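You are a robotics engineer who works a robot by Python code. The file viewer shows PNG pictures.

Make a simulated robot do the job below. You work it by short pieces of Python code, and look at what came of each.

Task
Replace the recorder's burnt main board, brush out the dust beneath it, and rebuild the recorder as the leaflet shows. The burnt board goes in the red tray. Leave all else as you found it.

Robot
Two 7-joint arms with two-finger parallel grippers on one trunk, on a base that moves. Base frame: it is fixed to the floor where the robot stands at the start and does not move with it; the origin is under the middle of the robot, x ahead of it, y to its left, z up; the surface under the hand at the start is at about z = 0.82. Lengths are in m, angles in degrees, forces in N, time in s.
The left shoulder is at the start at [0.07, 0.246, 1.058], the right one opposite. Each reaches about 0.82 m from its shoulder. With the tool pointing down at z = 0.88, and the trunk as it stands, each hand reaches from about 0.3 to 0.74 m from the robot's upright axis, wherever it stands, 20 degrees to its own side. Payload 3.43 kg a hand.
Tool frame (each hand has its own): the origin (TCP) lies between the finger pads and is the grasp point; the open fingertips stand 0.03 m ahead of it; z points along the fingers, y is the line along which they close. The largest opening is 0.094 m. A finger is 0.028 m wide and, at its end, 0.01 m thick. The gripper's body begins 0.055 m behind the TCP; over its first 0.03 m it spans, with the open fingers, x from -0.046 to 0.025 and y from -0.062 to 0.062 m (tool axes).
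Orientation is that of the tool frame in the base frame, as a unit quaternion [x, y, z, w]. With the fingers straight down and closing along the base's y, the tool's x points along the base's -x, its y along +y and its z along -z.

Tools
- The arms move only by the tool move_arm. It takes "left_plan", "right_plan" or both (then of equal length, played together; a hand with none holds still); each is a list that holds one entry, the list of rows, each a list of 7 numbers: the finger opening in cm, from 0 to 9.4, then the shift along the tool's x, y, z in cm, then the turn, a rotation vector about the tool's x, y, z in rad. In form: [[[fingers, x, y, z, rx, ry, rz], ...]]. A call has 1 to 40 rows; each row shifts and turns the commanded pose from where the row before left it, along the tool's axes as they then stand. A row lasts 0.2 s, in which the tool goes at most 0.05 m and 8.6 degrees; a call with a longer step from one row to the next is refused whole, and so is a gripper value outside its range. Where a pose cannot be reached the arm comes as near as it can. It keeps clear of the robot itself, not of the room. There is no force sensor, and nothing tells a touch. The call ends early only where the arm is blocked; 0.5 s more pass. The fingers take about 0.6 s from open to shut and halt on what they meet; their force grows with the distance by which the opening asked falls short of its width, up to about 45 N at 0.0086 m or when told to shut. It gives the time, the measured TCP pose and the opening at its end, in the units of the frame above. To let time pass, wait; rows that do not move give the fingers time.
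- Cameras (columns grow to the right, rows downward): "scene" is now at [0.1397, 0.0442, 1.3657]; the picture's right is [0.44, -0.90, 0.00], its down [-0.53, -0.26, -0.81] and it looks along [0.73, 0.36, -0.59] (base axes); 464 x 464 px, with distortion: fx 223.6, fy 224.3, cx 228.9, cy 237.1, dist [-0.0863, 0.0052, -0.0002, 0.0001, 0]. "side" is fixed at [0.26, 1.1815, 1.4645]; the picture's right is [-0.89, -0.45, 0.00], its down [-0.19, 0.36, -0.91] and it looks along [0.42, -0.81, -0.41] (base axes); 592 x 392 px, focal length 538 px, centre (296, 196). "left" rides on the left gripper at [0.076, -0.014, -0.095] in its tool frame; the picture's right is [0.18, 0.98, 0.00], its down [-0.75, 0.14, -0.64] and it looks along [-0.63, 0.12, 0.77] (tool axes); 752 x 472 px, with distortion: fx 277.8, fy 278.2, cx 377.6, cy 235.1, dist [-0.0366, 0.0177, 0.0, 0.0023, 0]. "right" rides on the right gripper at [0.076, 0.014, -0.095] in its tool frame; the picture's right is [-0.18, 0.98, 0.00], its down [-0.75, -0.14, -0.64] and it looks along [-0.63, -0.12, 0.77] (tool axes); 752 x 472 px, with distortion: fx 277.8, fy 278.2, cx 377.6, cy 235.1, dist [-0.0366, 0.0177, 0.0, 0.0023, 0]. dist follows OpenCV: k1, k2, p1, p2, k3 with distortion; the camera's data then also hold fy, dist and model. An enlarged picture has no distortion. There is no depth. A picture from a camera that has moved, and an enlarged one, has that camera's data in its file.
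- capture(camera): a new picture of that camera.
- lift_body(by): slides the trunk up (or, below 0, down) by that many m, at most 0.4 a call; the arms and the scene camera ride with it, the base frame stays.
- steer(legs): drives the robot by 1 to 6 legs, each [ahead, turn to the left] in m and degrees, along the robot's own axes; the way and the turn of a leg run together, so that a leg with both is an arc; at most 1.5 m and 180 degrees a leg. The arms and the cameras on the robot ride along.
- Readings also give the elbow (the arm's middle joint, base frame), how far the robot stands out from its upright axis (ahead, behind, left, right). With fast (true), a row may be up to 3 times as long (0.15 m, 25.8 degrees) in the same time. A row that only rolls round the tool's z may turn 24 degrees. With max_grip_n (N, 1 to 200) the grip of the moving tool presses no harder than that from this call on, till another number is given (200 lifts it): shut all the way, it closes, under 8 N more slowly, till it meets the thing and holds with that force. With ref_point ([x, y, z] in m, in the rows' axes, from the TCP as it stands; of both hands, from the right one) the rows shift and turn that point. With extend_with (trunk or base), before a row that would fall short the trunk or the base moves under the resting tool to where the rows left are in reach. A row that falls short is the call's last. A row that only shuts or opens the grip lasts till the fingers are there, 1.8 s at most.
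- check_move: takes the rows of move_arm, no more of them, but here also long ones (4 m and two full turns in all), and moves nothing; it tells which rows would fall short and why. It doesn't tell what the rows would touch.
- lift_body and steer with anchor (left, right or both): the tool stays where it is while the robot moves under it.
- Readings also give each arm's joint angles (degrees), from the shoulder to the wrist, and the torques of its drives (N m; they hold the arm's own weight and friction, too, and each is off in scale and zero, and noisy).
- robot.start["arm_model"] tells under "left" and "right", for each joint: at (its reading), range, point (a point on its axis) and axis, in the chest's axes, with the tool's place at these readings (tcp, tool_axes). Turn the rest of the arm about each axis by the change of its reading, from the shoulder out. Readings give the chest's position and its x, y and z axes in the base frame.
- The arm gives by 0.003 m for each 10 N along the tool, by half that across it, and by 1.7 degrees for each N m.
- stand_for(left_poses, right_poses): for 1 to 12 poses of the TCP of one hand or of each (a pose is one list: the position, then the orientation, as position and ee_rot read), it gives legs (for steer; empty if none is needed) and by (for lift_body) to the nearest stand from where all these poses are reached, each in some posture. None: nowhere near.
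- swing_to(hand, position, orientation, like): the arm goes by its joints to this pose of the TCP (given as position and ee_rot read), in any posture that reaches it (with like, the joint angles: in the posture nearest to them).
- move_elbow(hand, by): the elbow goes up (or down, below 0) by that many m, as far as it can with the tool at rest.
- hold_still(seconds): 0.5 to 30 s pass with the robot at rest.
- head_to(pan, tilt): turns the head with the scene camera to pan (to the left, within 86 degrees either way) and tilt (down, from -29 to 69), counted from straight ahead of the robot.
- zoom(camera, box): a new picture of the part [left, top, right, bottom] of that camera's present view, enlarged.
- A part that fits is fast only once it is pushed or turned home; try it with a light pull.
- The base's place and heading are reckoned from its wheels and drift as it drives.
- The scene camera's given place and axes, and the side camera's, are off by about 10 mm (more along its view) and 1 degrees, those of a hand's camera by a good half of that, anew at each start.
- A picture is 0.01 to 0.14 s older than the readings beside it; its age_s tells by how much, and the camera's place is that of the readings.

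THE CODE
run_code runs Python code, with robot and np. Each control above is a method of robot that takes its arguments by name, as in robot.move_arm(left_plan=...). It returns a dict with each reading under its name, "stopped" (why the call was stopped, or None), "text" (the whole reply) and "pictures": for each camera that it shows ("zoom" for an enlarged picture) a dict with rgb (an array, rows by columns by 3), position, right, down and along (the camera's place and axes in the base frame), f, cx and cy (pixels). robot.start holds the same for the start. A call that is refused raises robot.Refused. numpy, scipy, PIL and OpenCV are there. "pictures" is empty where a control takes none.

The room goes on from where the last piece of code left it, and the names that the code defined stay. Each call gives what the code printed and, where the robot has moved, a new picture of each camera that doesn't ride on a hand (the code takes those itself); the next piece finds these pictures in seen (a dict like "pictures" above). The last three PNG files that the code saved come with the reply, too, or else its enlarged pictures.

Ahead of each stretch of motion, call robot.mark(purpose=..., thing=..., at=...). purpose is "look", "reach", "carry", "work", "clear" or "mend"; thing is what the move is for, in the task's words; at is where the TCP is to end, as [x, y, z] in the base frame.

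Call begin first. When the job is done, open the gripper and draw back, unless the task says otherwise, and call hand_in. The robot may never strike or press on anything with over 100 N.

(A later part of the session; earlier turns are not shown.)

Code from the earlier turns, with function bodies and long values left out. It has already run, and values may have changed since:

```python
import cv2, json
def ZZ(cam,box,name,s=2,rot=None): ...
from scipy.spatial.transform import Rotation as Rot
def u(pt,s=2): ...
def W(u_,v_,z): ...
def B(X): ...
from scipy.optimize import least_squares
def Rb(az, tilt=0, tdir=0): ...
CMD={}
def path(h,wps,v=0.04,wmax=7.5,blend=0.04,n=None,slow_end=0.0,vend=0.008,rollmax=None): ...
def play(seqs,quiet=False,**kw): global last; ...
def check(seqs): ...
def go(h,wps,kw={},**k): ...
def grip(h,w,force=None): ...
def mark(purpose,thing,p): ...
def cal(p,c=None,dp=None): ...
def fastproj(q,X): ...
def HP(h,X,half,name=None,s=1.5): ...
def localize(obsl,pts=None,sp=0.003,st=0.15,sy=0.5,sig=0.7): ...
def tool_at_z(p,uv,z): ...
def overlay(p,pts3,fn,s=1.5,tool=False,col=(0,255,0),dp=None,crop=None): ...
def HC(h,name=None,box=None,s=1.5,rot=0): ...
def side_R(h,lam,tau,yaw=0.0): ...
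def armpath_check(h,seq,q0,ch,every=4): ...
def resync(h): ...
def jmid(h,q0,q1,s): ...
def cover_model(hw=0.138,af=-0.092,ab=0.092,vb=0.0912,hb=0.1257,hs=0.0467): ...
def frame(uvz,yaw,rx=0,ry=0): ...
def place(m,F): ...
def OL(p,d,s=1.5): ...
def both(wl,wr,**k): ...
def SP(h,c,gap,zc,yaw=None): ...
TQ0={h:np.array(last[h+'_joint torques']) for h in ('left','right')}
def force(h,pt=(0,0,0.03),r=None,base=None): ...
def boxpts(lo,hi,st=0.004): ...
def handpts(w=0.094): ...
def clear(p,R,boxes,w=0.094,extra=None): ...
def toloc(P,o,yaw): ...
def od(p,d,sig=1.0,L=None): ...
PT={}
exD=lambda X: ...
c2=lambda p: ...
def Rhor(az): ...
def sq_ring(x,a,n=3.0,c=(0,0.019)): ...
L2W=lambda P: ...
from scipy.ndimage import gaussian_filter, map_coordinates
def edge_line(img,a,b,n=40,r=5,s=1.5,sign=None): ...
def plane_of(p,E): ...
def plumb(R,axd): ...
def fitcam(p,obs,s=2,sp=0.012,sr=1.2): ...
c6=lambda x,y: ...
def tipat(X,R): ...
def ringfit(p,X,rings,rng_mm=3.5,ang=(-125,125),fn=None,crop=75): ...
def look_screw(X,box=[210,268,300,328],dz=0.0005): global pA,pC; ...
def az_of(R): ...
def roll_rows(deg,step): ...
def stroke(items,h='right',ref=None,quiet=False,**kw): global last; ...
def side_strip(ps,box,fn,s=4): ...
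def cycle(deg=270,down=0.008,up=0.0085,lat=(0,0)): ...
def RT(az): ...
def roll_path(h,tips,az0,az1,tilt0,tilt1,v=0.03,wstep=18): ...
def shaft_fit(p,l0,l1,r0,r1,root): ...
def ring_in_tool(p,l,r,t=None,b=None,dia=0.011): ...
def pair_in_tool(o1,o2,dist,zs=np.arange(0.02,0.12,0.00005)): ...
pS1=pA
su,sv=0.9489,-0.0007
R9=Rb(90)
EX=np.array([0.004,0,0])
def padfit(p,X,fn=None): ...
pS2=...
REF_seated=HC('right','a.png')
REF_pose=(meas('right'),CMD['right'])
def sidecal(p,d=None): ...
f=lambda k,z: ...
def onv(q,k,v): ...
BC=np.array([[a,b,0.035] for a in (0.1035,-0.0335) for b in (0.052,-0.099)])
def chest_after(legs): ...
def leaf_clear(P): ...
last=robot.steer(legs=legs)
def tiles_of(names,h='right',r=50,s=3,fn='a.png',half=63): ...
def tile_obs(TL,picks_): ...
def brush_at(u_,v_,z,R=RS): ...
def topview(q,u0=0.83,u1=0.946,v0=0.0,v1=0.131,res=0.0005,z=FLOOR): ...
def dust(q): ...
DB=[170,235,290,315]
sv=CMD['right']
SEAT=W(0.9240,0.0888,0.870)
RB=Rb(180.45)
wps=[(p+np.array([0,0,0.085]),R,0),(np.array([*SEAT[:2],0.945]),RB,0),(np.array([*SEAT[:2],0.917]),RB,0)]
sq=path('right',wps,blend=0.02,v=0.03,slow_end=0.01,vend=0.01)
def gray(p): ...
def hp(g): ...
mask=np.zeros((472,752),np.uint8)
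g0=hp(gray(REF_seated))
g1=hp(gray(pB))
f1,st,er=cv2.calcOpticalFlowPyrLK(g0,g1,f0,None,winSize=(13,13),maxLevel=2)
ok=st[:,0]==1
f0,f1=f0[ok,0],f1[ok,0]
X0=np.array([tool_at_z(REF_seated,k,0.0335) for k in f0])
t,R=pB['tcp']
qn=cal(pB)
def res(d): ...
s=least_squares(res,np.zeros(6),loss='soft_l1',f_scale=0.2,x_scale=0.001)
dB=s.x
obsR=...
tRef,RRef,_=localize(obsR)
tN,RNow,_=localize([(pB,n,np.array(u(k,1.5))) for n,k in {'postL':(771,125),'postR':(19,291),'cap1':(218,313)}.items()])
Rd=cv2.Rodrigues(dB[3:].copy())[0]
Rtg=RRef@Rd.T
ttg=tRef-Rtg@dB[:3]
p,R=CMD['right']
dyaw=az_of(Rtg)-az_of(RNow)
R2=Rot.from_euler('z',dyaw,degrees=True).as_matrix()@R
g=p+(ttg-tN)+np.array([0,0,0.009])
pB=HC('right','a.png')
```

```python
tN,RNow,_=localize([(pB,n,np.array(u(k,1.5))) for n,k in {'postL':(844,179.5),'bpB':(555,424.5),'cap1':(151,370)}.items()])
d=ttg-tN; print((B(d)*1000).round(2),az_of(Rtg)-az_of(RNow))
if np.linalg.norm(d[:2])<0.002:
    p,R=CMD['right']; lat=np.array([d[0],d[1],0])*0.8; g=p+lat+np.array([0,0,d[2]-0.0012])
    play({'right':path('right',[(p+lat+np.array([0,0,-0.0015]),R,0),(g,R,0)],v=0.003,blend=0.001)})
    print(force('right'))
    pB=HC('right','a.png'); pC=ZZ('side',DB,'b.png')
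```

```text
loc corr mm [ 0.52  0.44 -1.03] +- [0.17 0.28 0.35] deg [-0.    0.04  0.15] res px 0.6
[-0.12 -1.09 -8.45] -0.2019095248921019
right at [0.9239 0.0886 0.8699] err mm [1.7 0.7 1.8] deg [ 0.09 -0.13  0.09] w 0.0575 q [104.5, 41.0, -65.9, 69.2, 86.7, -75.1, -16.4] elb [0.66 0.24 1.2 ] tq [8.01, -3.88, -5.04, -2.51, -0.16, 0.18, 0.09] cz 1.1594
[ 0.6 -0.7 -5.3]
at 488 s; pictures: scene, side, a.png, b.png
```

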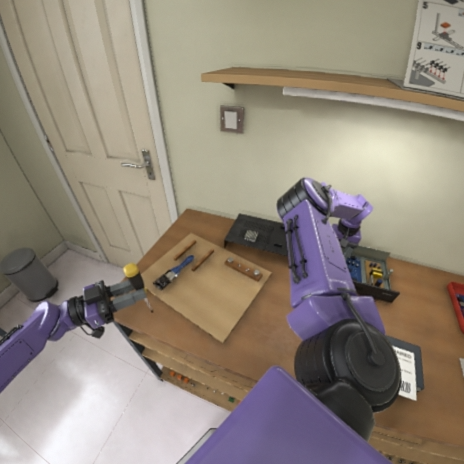

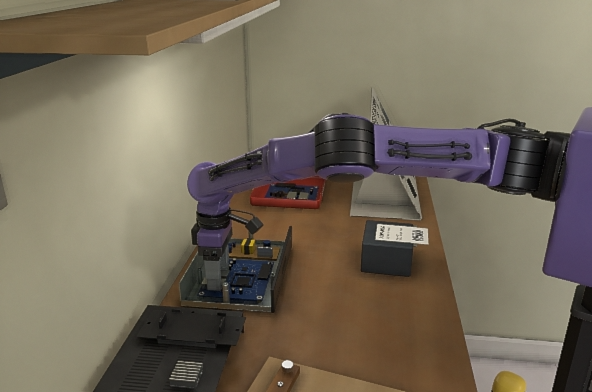

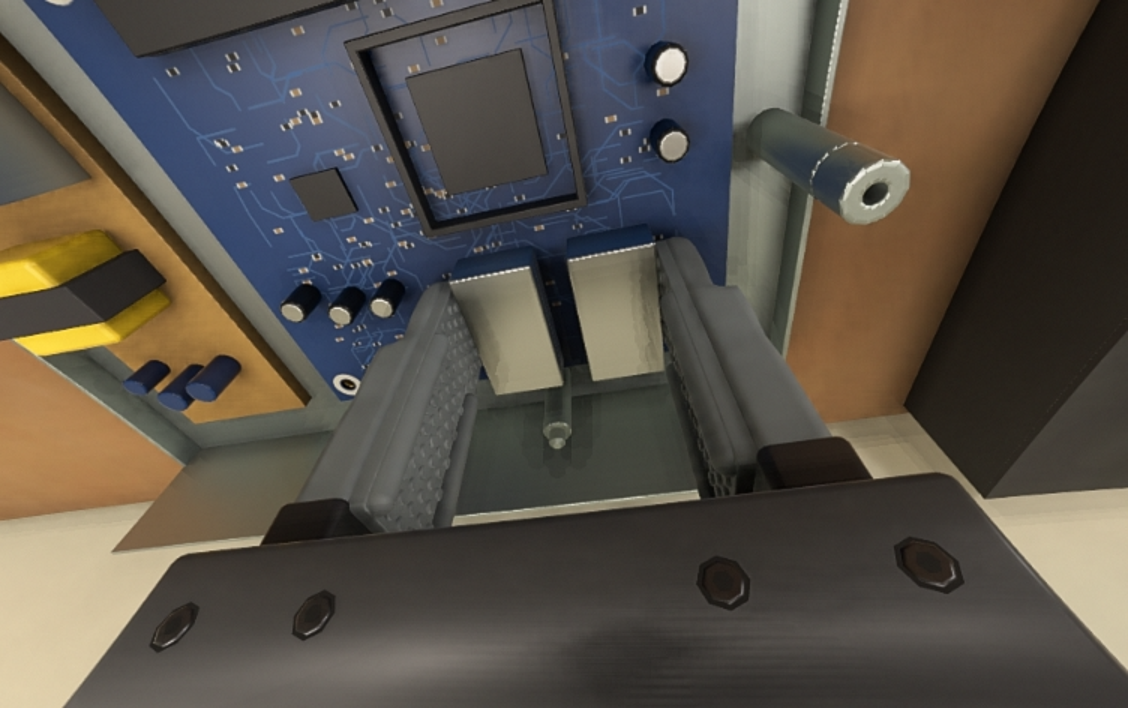

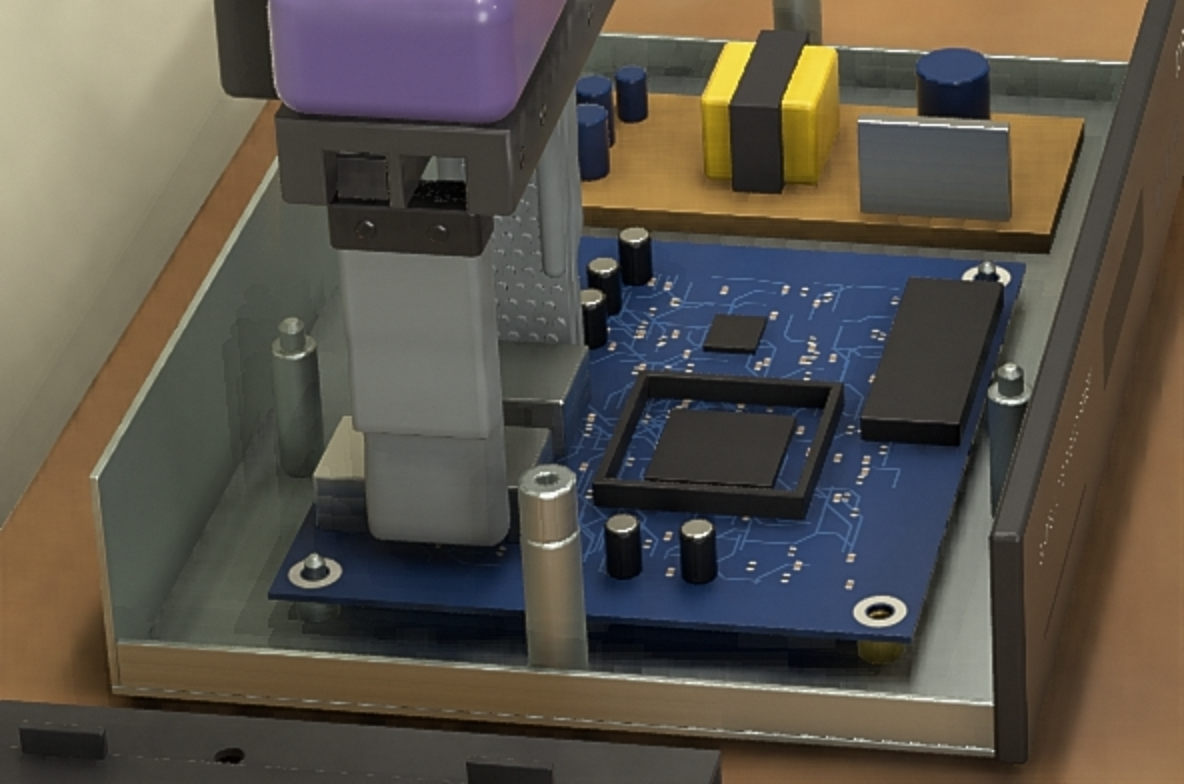

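```python
p,R=CMD['right']; mark('clear','new main board',p+np.array([0,0,0.07]))
play({'right':[(p+np.array([0,0,0.0008]),R,6.8)]})
resync('right'); p,R=CMD['right']
t2,R2=pS2['tcp']; S2=t2+R2@tool_at_z(pS2,u((579,388),1.5),0.0285); print(B(S2),B(PT['H3']))
g=np.array([*S2[:2],0.8738])-R9@EX; hov=g+np.array([0,0,0.014])
wps=[(p+np.array([0,0,0.07]),R,6.8),(W(0.80,0.22,0.955),Rb(145),3.5),(hov+np.array([0,0,0.04]),Rb(92),1.6),(hov,R9,1.6)]
sq=path('right',wps,blend=0.03,v=0.038,slow_end=0.01,vend=0.01)
t=check({'right':sq}); print(len(sq),t[:300]); print([B(a).round(3).tolist() for a,_,_ in sq[:8]])
if 'every row' in t:
    mark('reach','back right board screw',g)
    play({'right':sq}); pA=HP('right',S2,63,'a.png'); pC=ZZ('side',DB,'b.png')
```

```text
right at [0.9241 0.0887 0.8695] err mm [1.8 0.9 0.6] deg [ 0.11 -0.02 -0.03] w 0.0675 q [104.5, 41.0, -65.9, 69.2, 86.7, -75.0, -16.4] elb [0.66 0.25 1.2 ] tq [8.31, -3.01, -5.79, -2.99, -0.19, 0.08, 0.13] cz 1.1593
[0.7542 0.4116 0.846 ] [0.7536 0.4121 0.8434]
18 every row is in reach
[[0.924, 0.089, 0.877], [0.924, 0.089, 0.898], [0.921, 0.091, 0.927], [0.904, 0.109, 0.942], [0.878, 0.137, 0.945], [0.853, 0.164, 0.948], [0.827, 0.192, 0.952], [0.804, 0.219, 0.954]]
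right at [0.754  0.4055 0.8892] err mm [-0.2 -2.1  1.4] deg [-0.09 -0.07  0.06] w 0.0161 q [112.7, -12.5, -53.3, 99.8, 88.2, -67.0, 99.8] elb [0.47 0.42 1.25] tq [14.58, -0.86, -6.06, -2.6, -0.12, 0.22, 0.13] cz 1.1562
at 493 s; pictures: scene, side, a.png, b.png
```

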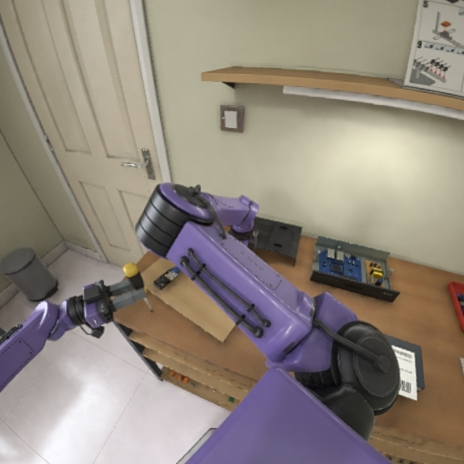

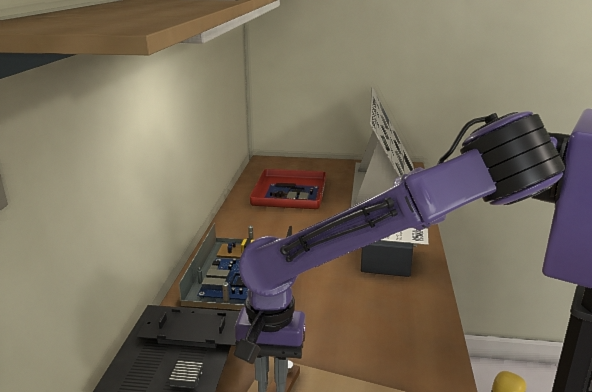

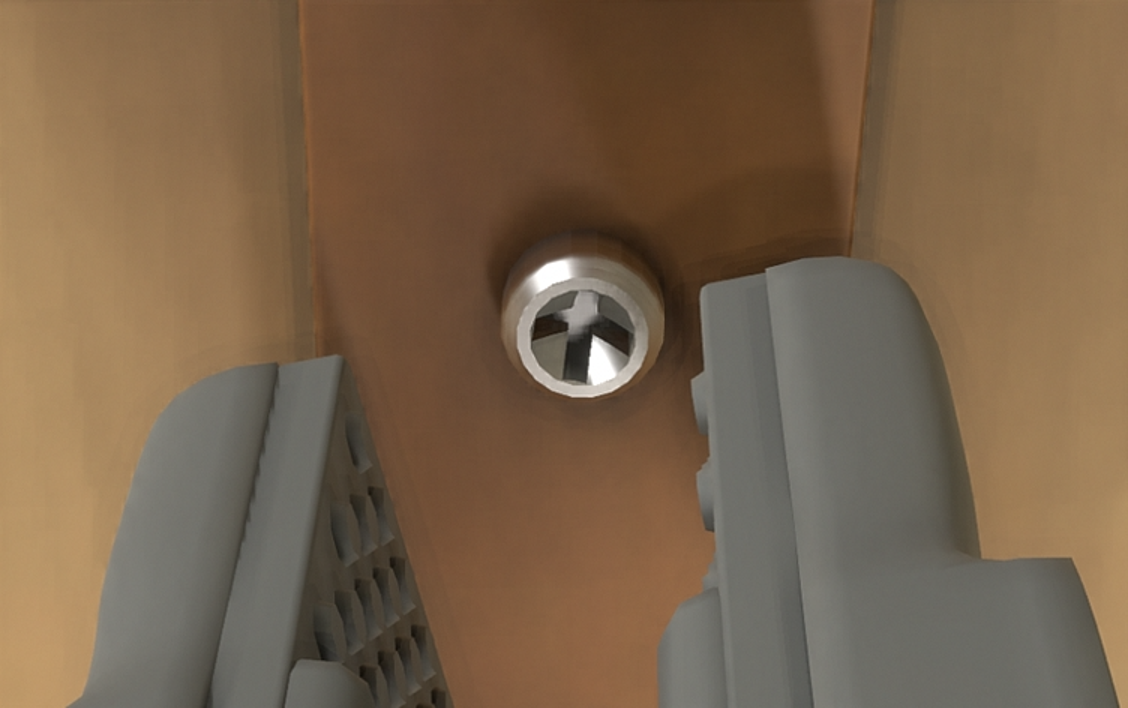

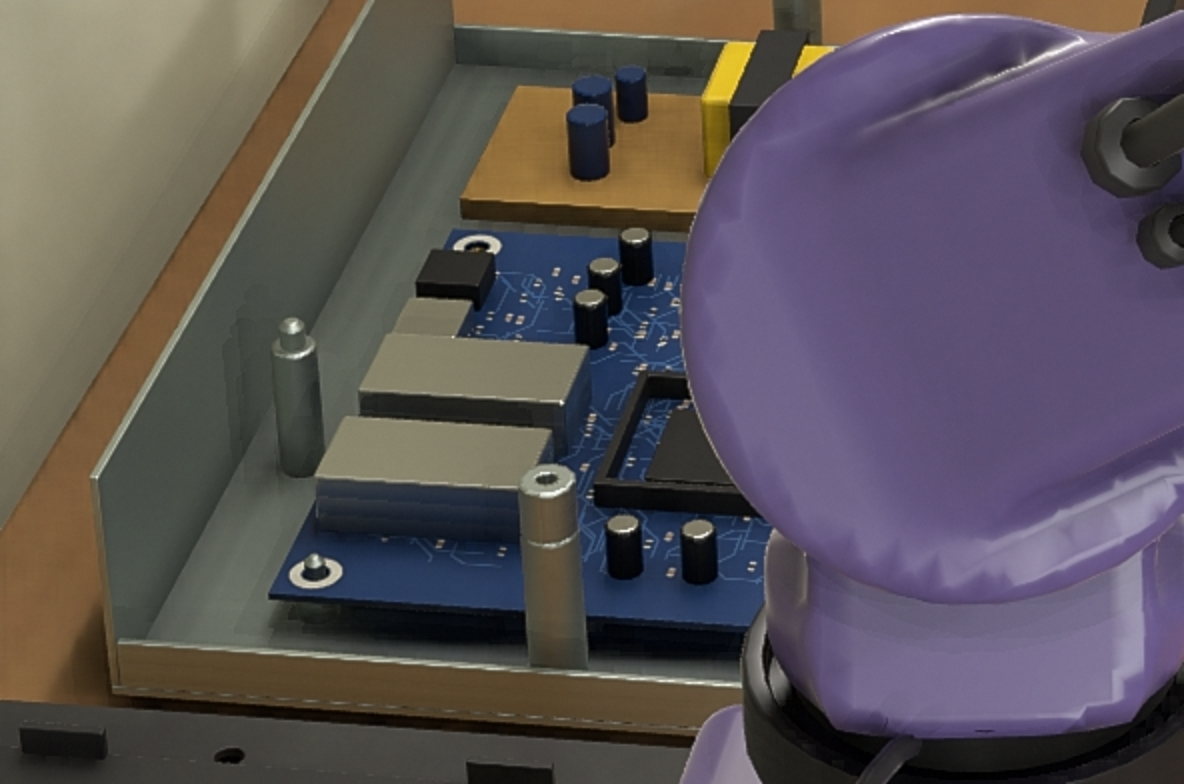

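```python
def block_depth(p,l0,l1,r0,wd=0.0297):
    zs=np.arange(0.02,0.06,0.0001); er=[]
    for z in zs:
        a,b,c=[tool_at_z(p,u(k,1.5),z) for k in (l0,l1,r0)]; d=(b-a)/np.linalg.norm(b-a); er.append(abs(np.linalg.norm(np.cross(c-a,d))-wd))
    return zs[int(np.argmin(er))]
zb_=block_depth(pA,(302,20),(316,330),(861,150)); hd=tool_at_z(pA,u((582,337),1.5),zb_-0.004); print(zb_,hd.round(4),ring_in_tool(pA,(516,337),(648,337),dia=0.0072).round(4),B(pA['tcp'][0]))
TQ0['right']=np.array(last['right_joint torques'])
p,R=CMD['right']; g=p+R@np.array([hd[0]-0.004,hd[1],zb_-0.0303])
play({'right':path('right',[(g-R[:,2]*0.005,R,1.5),(g,R,1.5)],v=0.008,blend=0.003,slow_end=0.004,vend=0.003)})
print(force('right')); pA=HP('right',S2,63,'a.png')
```

```text
0.045699999999999845 [0.0065 0.0013 0.0417] [0.0068 0.0014 0.0411] [0.7541 0.4067 0.8891]
right at [0.7544 0.4079 0.8741] err mm [-1.1 -2.2  1.7] deg [-0.09 -0.07  0.06] w 0.0151 q [111.1, -11.7, -52.2, 98.5, 88.6, -65.4, 99.4] elb [0.47 0.42 1.24] tq [14.95, -0.53, -5.97, -2.82, -0.1, 0.31, 0.17] cz 1.1562
[ 0.4  0.2 -0. ]
at 494 s; pictures: scene, side, a.png
```

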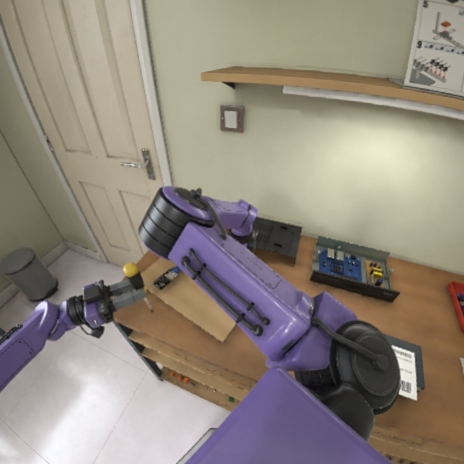

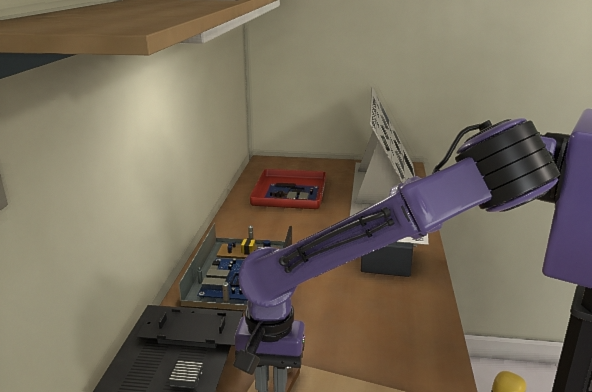

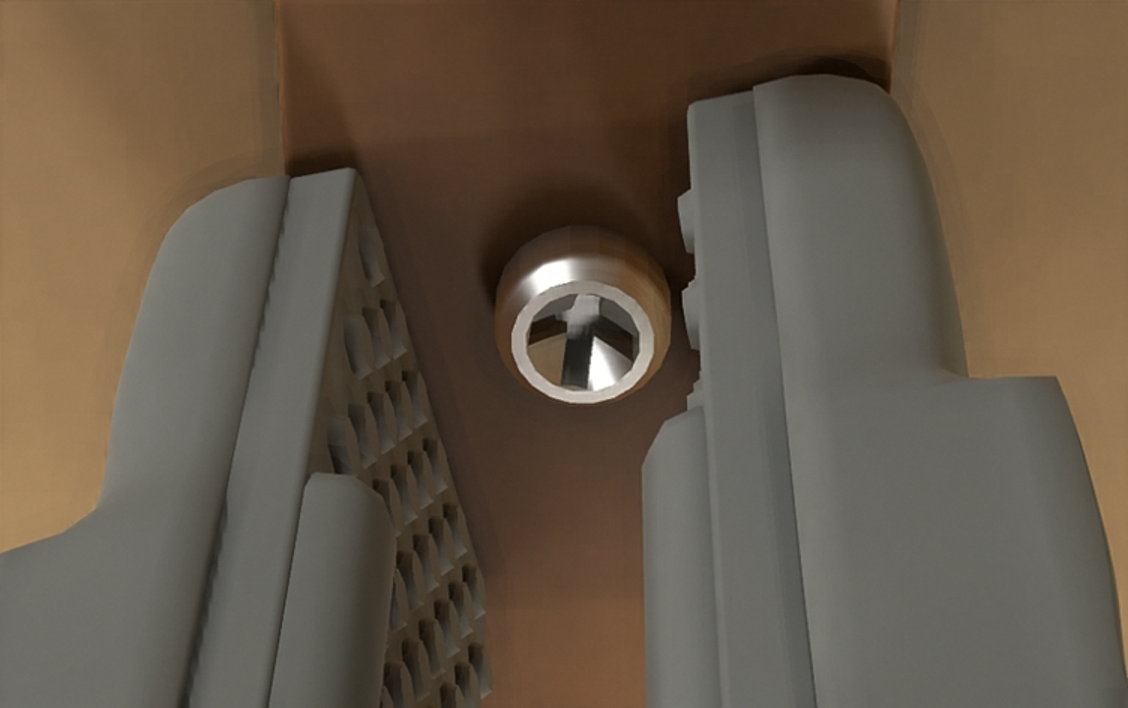

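```python
zb_=block_depth(pA,(277,10),(286,160),(896,30)); hd=tool_at_z(pA,u((583,342),1.5),zb_-0.004); print(zb_,hd.round(4))
p,R=CMD['right']; g=p+R@np.array([0,hd[1],np.clip(zb_-0.0302,0,0.0012)])
play({'right':[(g,R,1.5),(g,R,0.0)]},max_grip_n=20)
pA=HP('right',S2,63,'a.png')
if 0.007<last['right_width']<0.009:
    mark('carry','back right board screw',W(su,sv,0.869))
    go('right',[(g+np.array([0,0,0.02]),R,0)],v=0.008)
pB=HP('right',CMD['right'][0]+R@np.array([0.004,0,0.03]),63,'b.png'); pC=ZZ('side',[235,340,325,392],'c.png',s=2)
```

```text
0.030699999999999936 [0.0037 0.0009 0.0267]
right at [0.7547 0.4083 0.873 ] err mm [-1.7 -1.8  1.1] deg [-0.07  0.09  0.06] w 0.0077 q [110.9, -11.4, -52.1, 98.1, 88.5, -65.4, 99.6] elb [0.47 0.42 1.24] tq [14.97, -0.47, -6.01, -2.56, -0.17, 0.1, 0.2] cz 1.1562
Traceback (most recent call last):
  File "code193", line 7, in <module>
    mark('carry','back right board screw',W(su,sv,0.869))
                                          ~^^^^^^^^^^^^^
  File "code9", line 3, in W
    def W(u_,v_,z): return u_*eu+v_*ev+z*ez
                                 ~~^~~
ValueError: setting an array element with a sequence. The requested array has an inhomogeneous shape after 2 dimensions. The detected shape was (2, 3) + inhomogeneous part.
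at 495 s; pictures: scene, side, a.png
```

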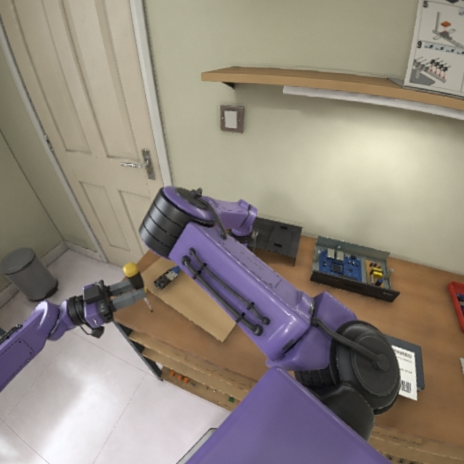

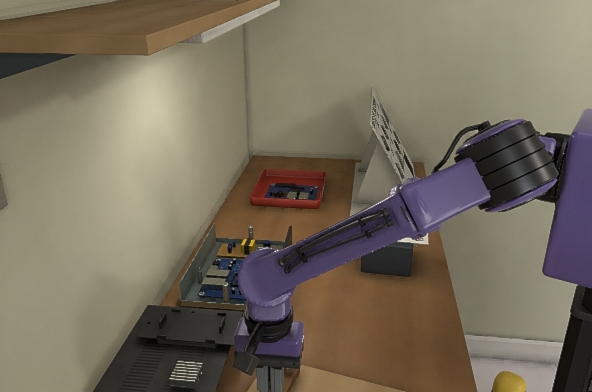

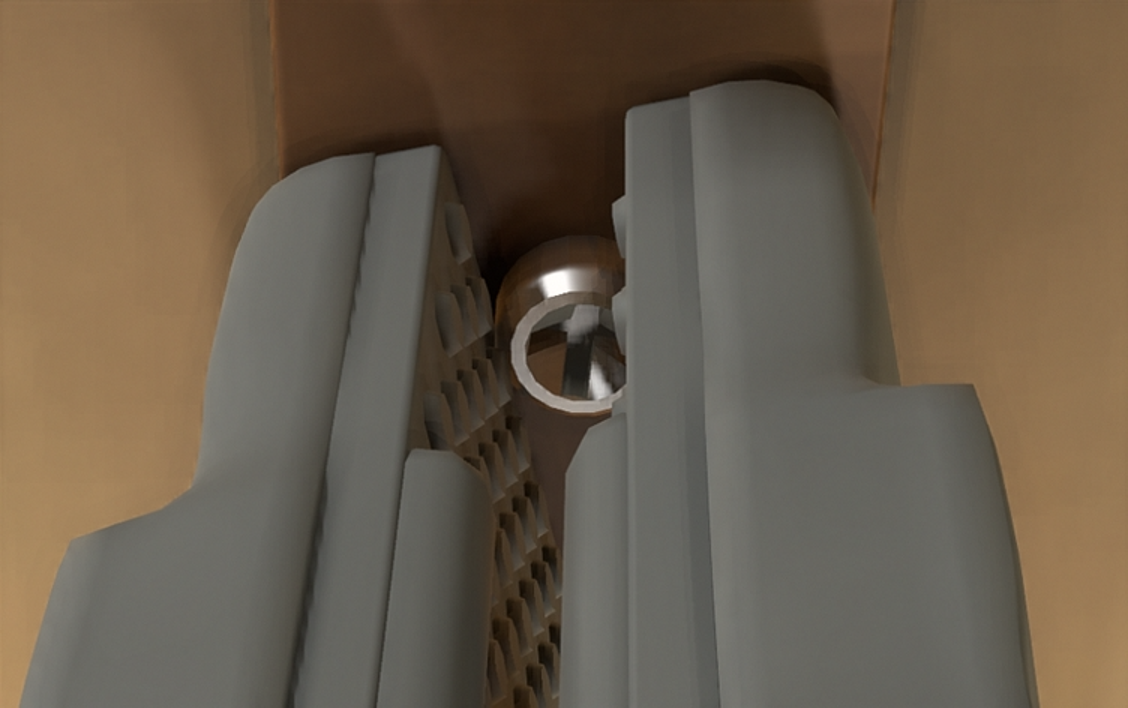

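```python
BRXY=W(0.9485,-0.001,0.8356); E2=np.array([0.0035,0,0.0365])
resync('right'); p,R=CMD['right']; hov=BRXY+np.array([0,0,0.009])-R9@E2
s1=path('right',[(p+np.array([0,0,0.012]),R,0)],v=0.008)[:-1]
wps=[(p+np.array([0,0,0.06]),R9,0),(W(0.79,0.22,0.945),R9,0),(np.array([hov[0],hov[1],0.945]),R9,0),(hov,R9,0)]
sq=path('right',wps,blend=0.025,v=0.038,slow_end=0.012,vend=0.01)
sq=[(p+np.array([0,0,0.002]),R,0)]+sq
t=check({'right':sq}); print(len(sq),t[:200])
if 'every row' in t:
    mark('carry','back right board screw',hov-np.array([0,0,0.013]))
    play({'right':sq})
    pA=HP('right',BRXY+np.array([0,0,0.004]),63,'a.png'); pC=ZZ('side',[170,225,260,285],'c.png',s=2)
```

```text
20 every row is in reach
right at [ 0.9505 -0.0045  0.8809] err mm [ 2.  -0.  -0.2] deg [-0.07  0.09  0.06] w 0.0074 q [108.6, 59.5, -66.0, 50.5, 77.4, -79.3, 77.3] elb [0.68 0.15 1.19] tq [4.08, -6.09, -4.0, -4.44, -0.19, 0.19, 0.09] cz 1.1565
at 499 s; pictures: scene, side, a.png, c.png
```

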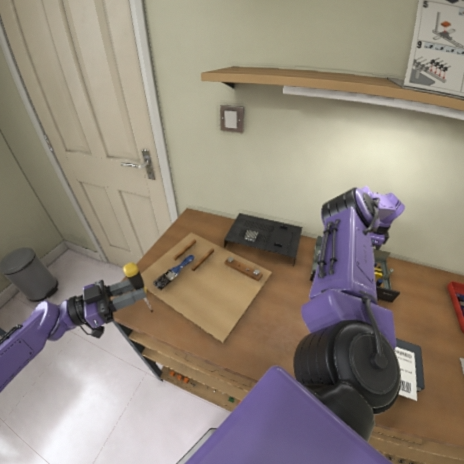

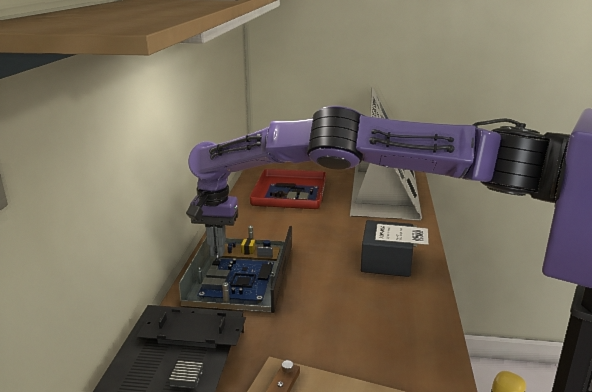

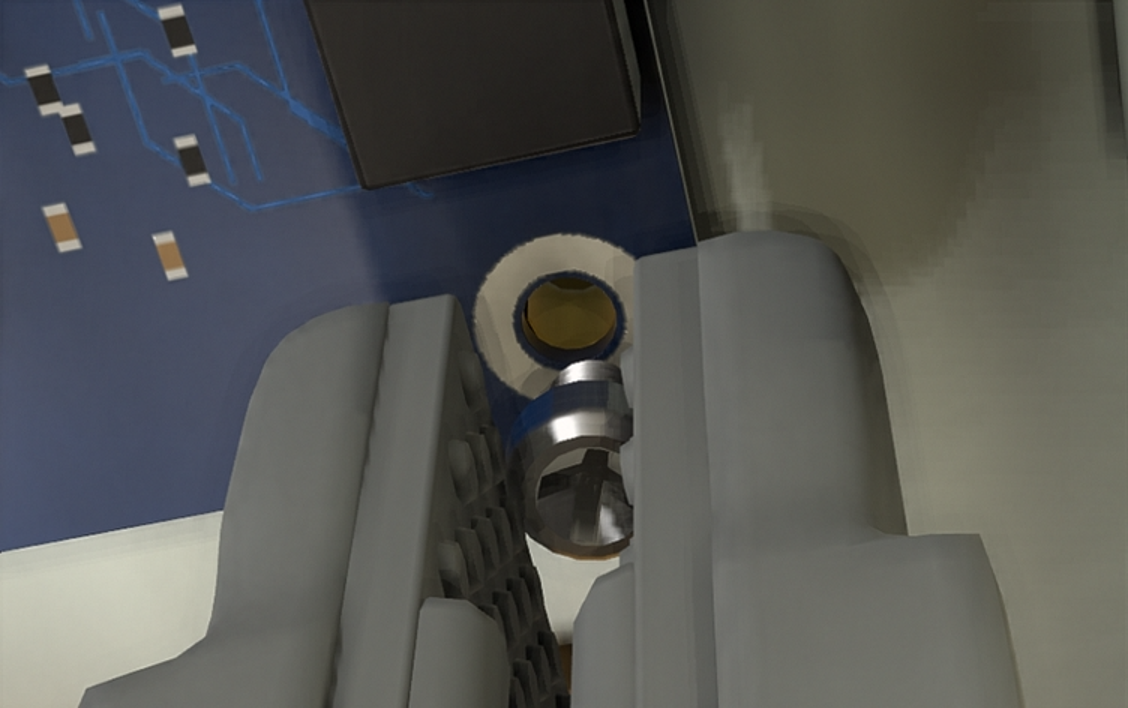

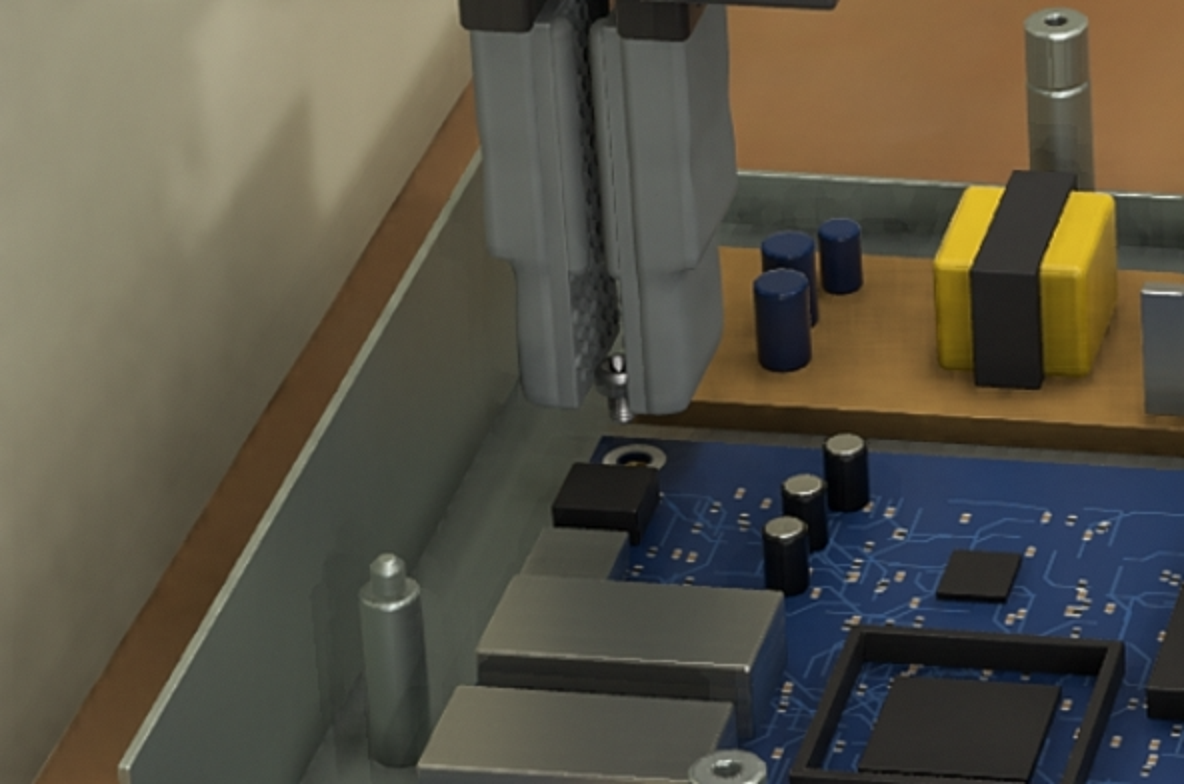

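```python
pad=ring_in_tool(pA,(474,319),(666,319)); hd=tool_at_z(pA,u((594,496),1.5),0.0263); ne=tool_at_z(pA,u((593,360),1.5),0.0368)
print('pad',pad.round(4),'head',hd.round(4),'shank near edge',ne.round(4),B(pA['tcp'][0]))
tipS=ne-np.array([0.002,0,0]); d=pad-tipS; print(d)
p,R=CMD['right']; g=p+R@np.array([d[0],d[1],d[2]-0.002])
play({'right':path('right',[(p+R@np.array([d[0],d[1],0.002]),R,0),(g,R,0)],v=0.004,blend=0.001)})
pA=HP('right',BRXY+np.array([0,0,0.004]),63,'a.png'); pC=ZZ('side',[195,250,240,280],'c.png',s=1.5); TQ0['right']=np.array(last['right_joint torques'])
```

```text
pad [ 0.0029 -0.0016  0.0464] head [0.0033 0.0001 0.0263] shank near edge [0.0052 0.0004 0.0368] [ 0.9501 -0.0041  0.8813]
[-0.0003 -0.0019  0.0096]
right at [ 0.9466 -0.0051  0.8728] err mm [ 0.1 -0.3 -0.7] deg [-0.07  0.09  0.06] w 0.0074 q [107.9, 59.6, -64.9, 51.1, 77.1, -78.2, 76.5] elb [0.68 0.15 1.18] tq [4.4, -5.48, -3.67, -4.85, -0.33, 0.23, 0.14] cz 1.1565
at 500 s; pictures: scene, side, a.png, c.png
```

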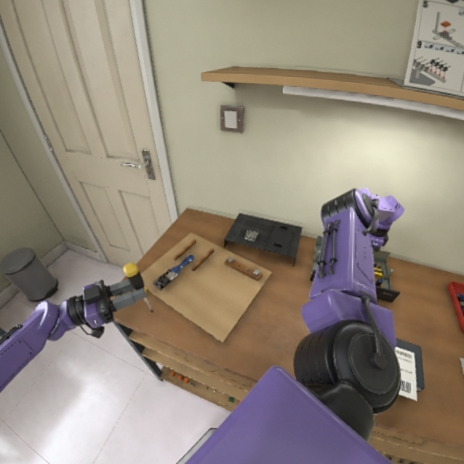

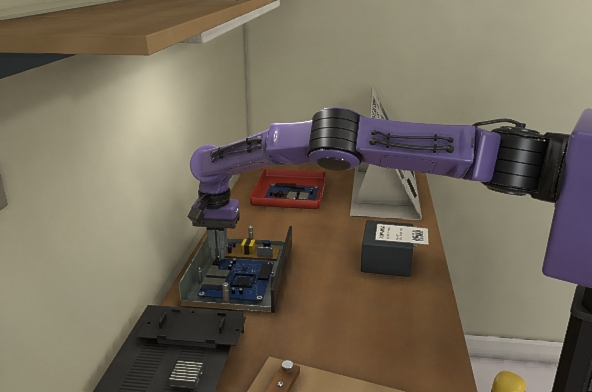

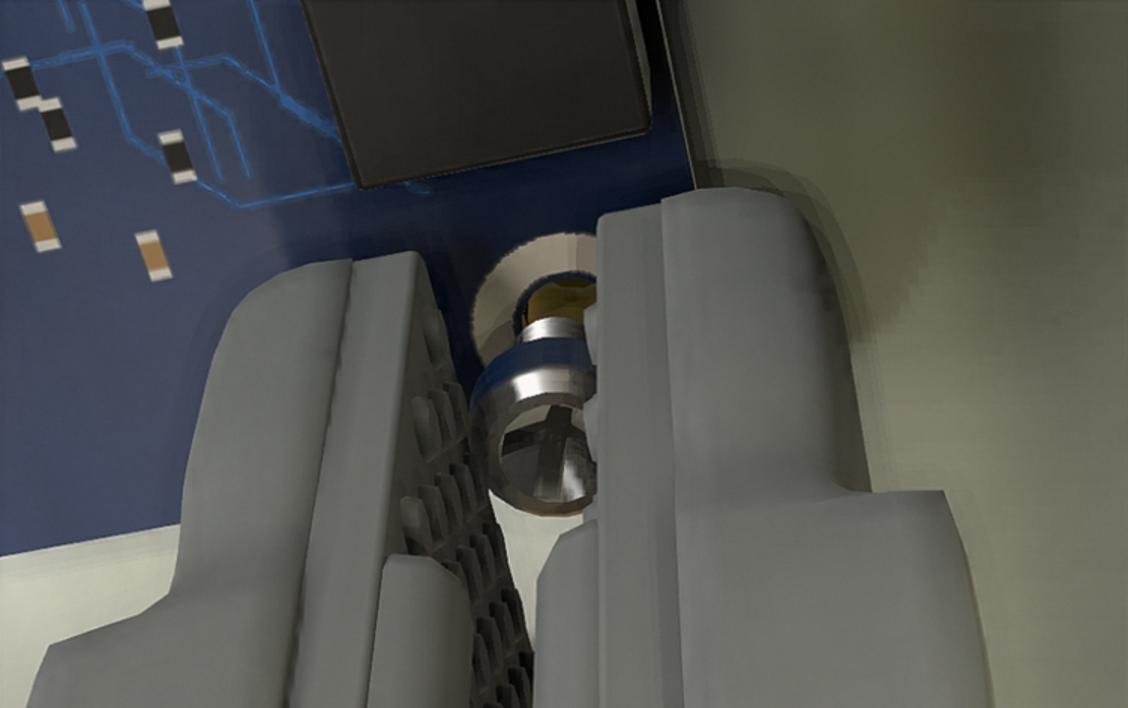

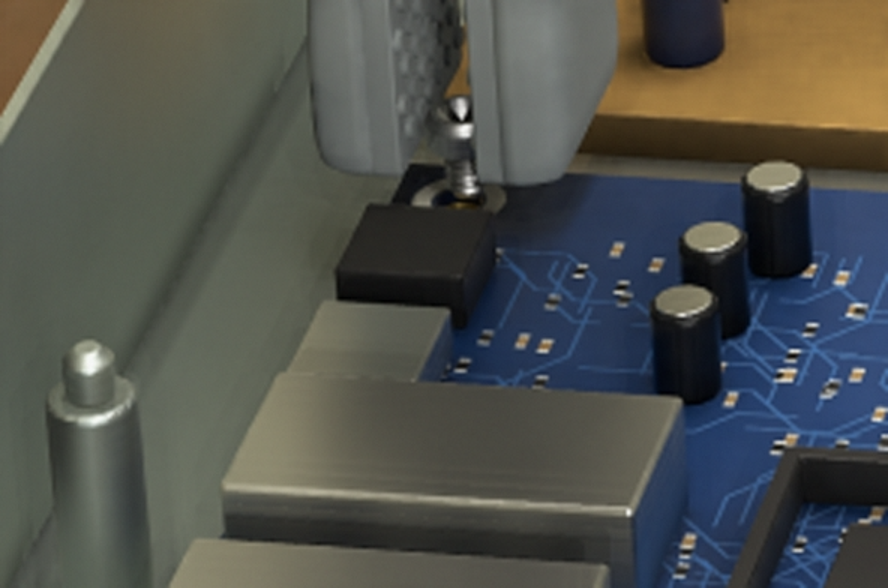

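```python
p,R=CMD['right']; lat=np.array([0.0006,0.0007,0])
play({'right':[(p+R@(lat+[0,0,z]),R,0) for z in (0.0005,0.002,0.0035,0.0048)]})
print(force('right')); pA=HP('right',BRXY+np.array([0,0,0.004]),63,'a.png'); pC=ZZ('side',[195,250,240,280],'c.png',s=1.5)
```

```text
right at [ 0.9479 -0.0056  0.869 ] err mm [ 0.7 -1.4  0.3] deg [-0.07  0.09  0.06] w 0.0074 q [107.1, 59.9, -63.8, 50.7, 76.8, -77.7, 76.5] elb [0.68 0.16 1.18] tq [5.26, -4.7, -4.08, -4.09, -0.18, 0.25, 0.14] cz 1.1565
[ 0.2  0.1 -1.5]
at 501 s; pictures: scene, side, a.png, c.png
```

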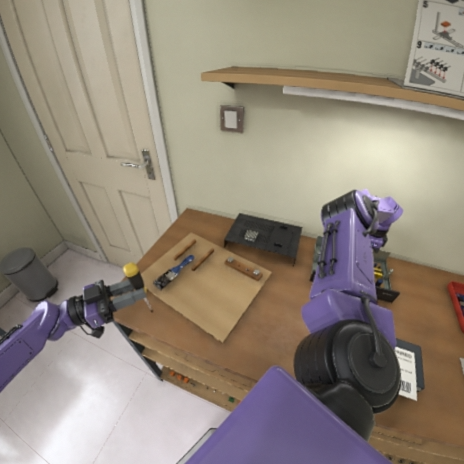

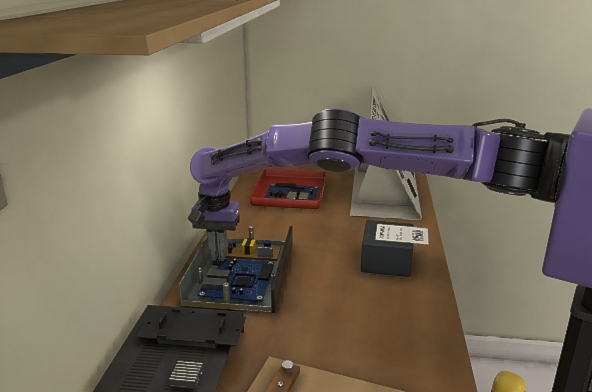

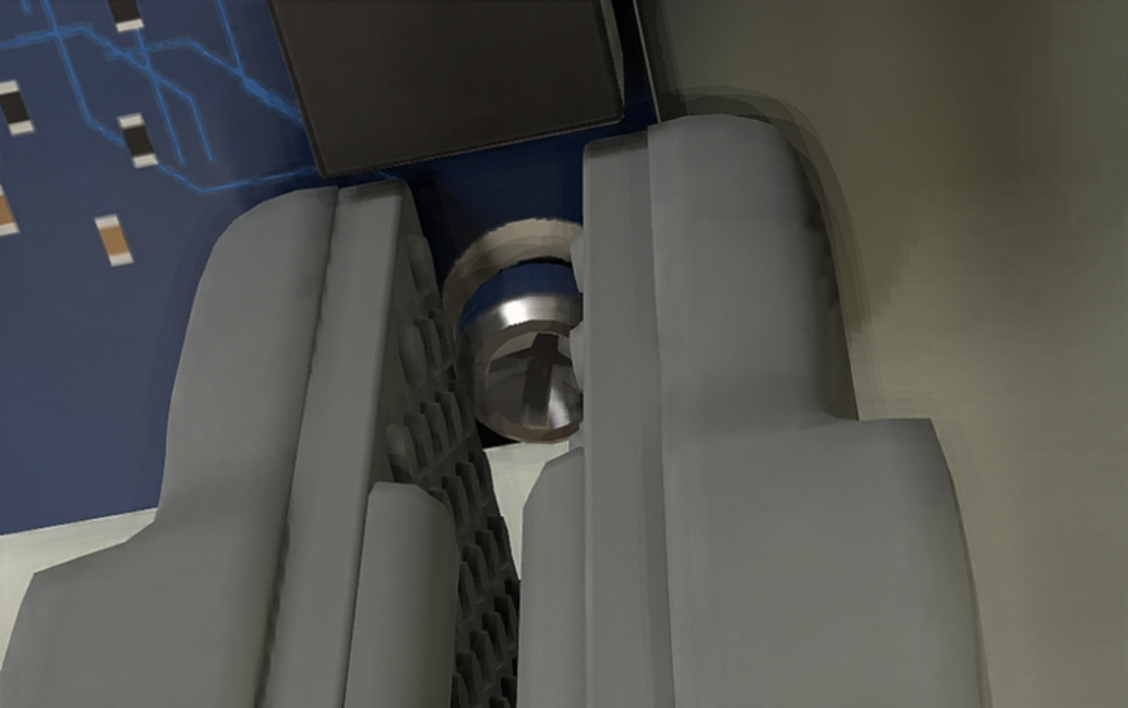

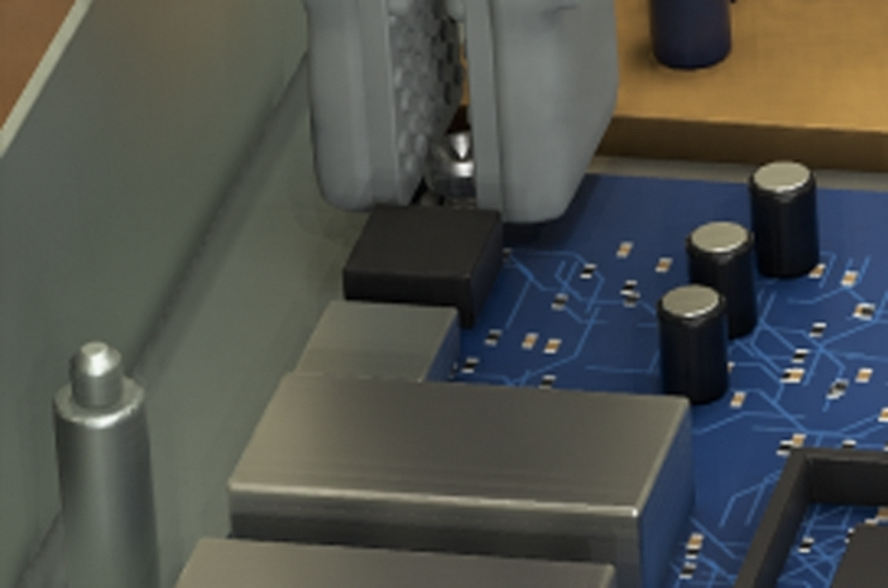

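```python
p,R=CMD['right']; mark('clear','back right board screw',p+np.array([0,0,0.07]))
grip('right',1.45)
pA=HP('right',BRXY+np.array([0,0,0.004]),63,'a.png'); pC=ZZ('side',[195,250,240,280],'c.png',s=1.5)
```

```text
right at [ 0.9482 -0.0055  0.8685] err mm [ 0.9 -1.3 -0.2] deg [-0.07  0.09  0.06] w 0.0146 q [107.0, 60.0, -63.7, 50.5, 76.7, -77.7, 76.6] elb [0.68 0.16 1.18] tq [4.77, -5.3, -4.18, -4.51, -0.15, 0.1, 0.18] cz 1.1565
at 502 s; pictures: scene, side, a.png, c.png
```

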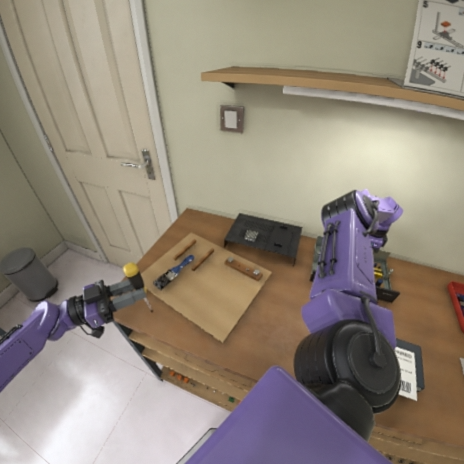

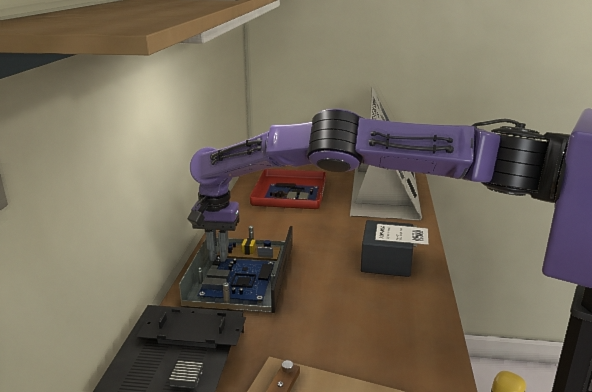

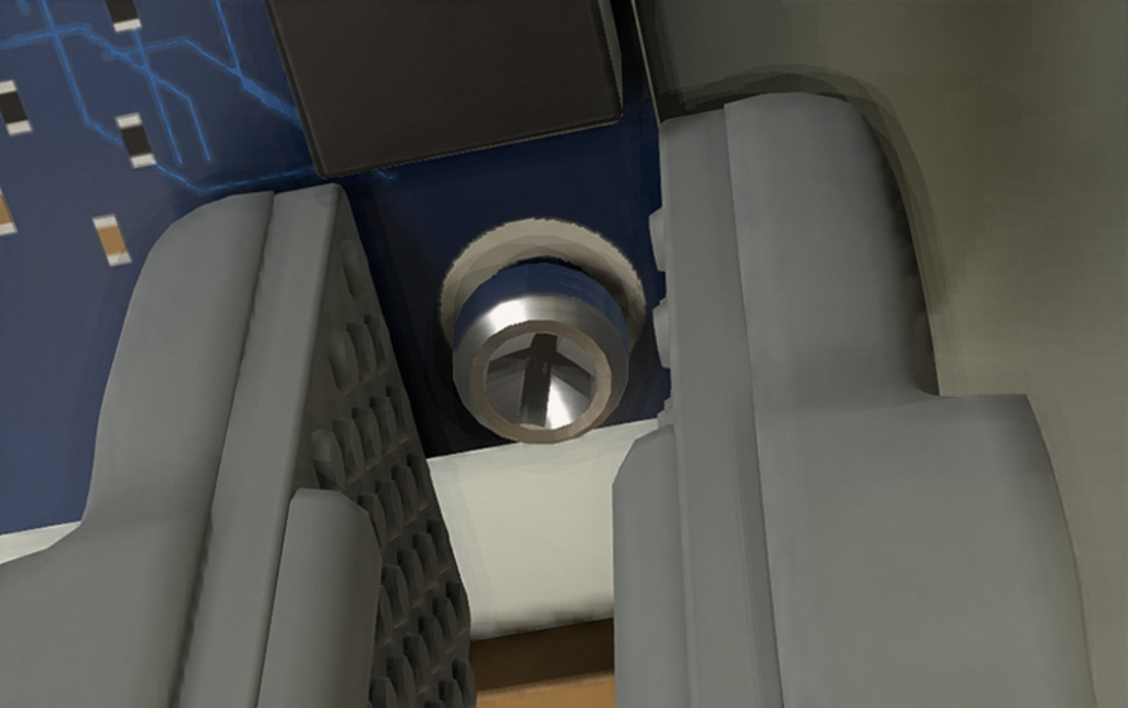

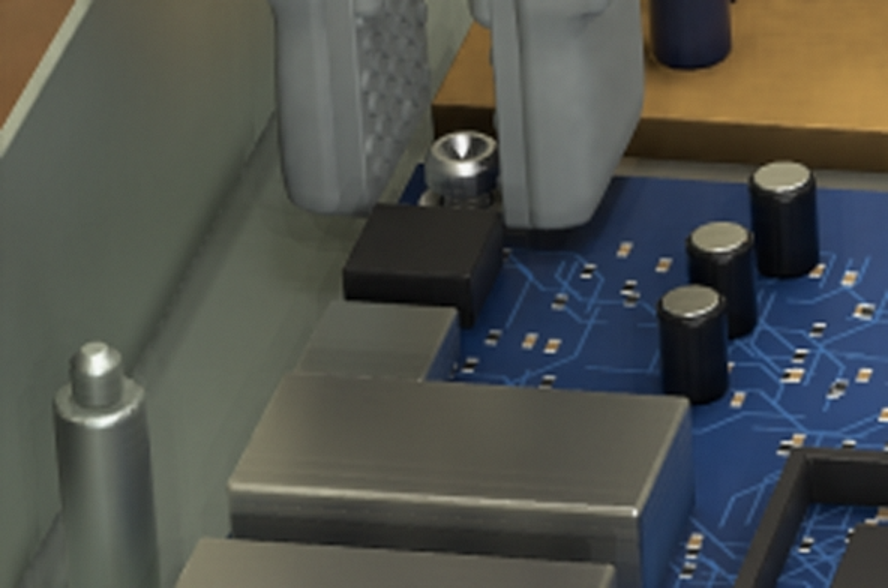

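```python
resync('right'); p,R=CMD['right']; R18=Rb(180)
t1,R1=pS1['tcp']; S1=t1+R1@tool_at_z(pS1,u((562,374),1.5),0.027); S1=(S1+PT['H2'])/2; print(B(S1))
EX1=np.array([0.003,0,0]); g=np.array([*S1[:2],0.8738])-R18@EX1; hov=g+np.array([0,0,0.014])
wps=[(p+np.array([0,0,0.075]),R,1.45),(W(0.80,0.21,0.955),Rb(145),1.6),(hov+np.array([0,0,0.04]),Rb(178),1.6),(hov,R18,1.6)]
sq=path('right',wps,blend=0.025,v=0.038,slow_end=0.01,vend=0.01)
t=check({'right':sq}); print(len(sq),t[:300]); print([B(a).round(3).tolist() for a,_,_ in sq[:8]])
if 'every row' in t:
    mark('reach','front left board screw',g)
    play({'right':sq}); pA=HP('right',S1,63,'a.png')
```

```text
[0.7448 0.3781 0.8457]
19 every row is in reach
[[0.948, -0.005, 0.876], [0.948, -0.005, 0.895], [0.948, -0.004, 0.924], [0.938, 0.01, 0.944], [0.919, 0.037, 0.946], [0.899, 0.066, 0.947], [0.88, 0.094, 0.949], [0.861, 0.122, 0.95]]
right at [0.7483 0.3782 0.8879] err mm [0.4 0.1 0.1] deg [-0.04 -0.23  0.09] w 0.015 q [115.4, -11.1, -52.0, 104.7, 86.9, -63.5, 4.4] elb [0.47 0.41 1.26] tq [13.62, -0.7, -5.95, -3.06, -0.17, 0.23, 0.18] cz 1.1559
at 506 s; pictures: scene, side, a.png
```

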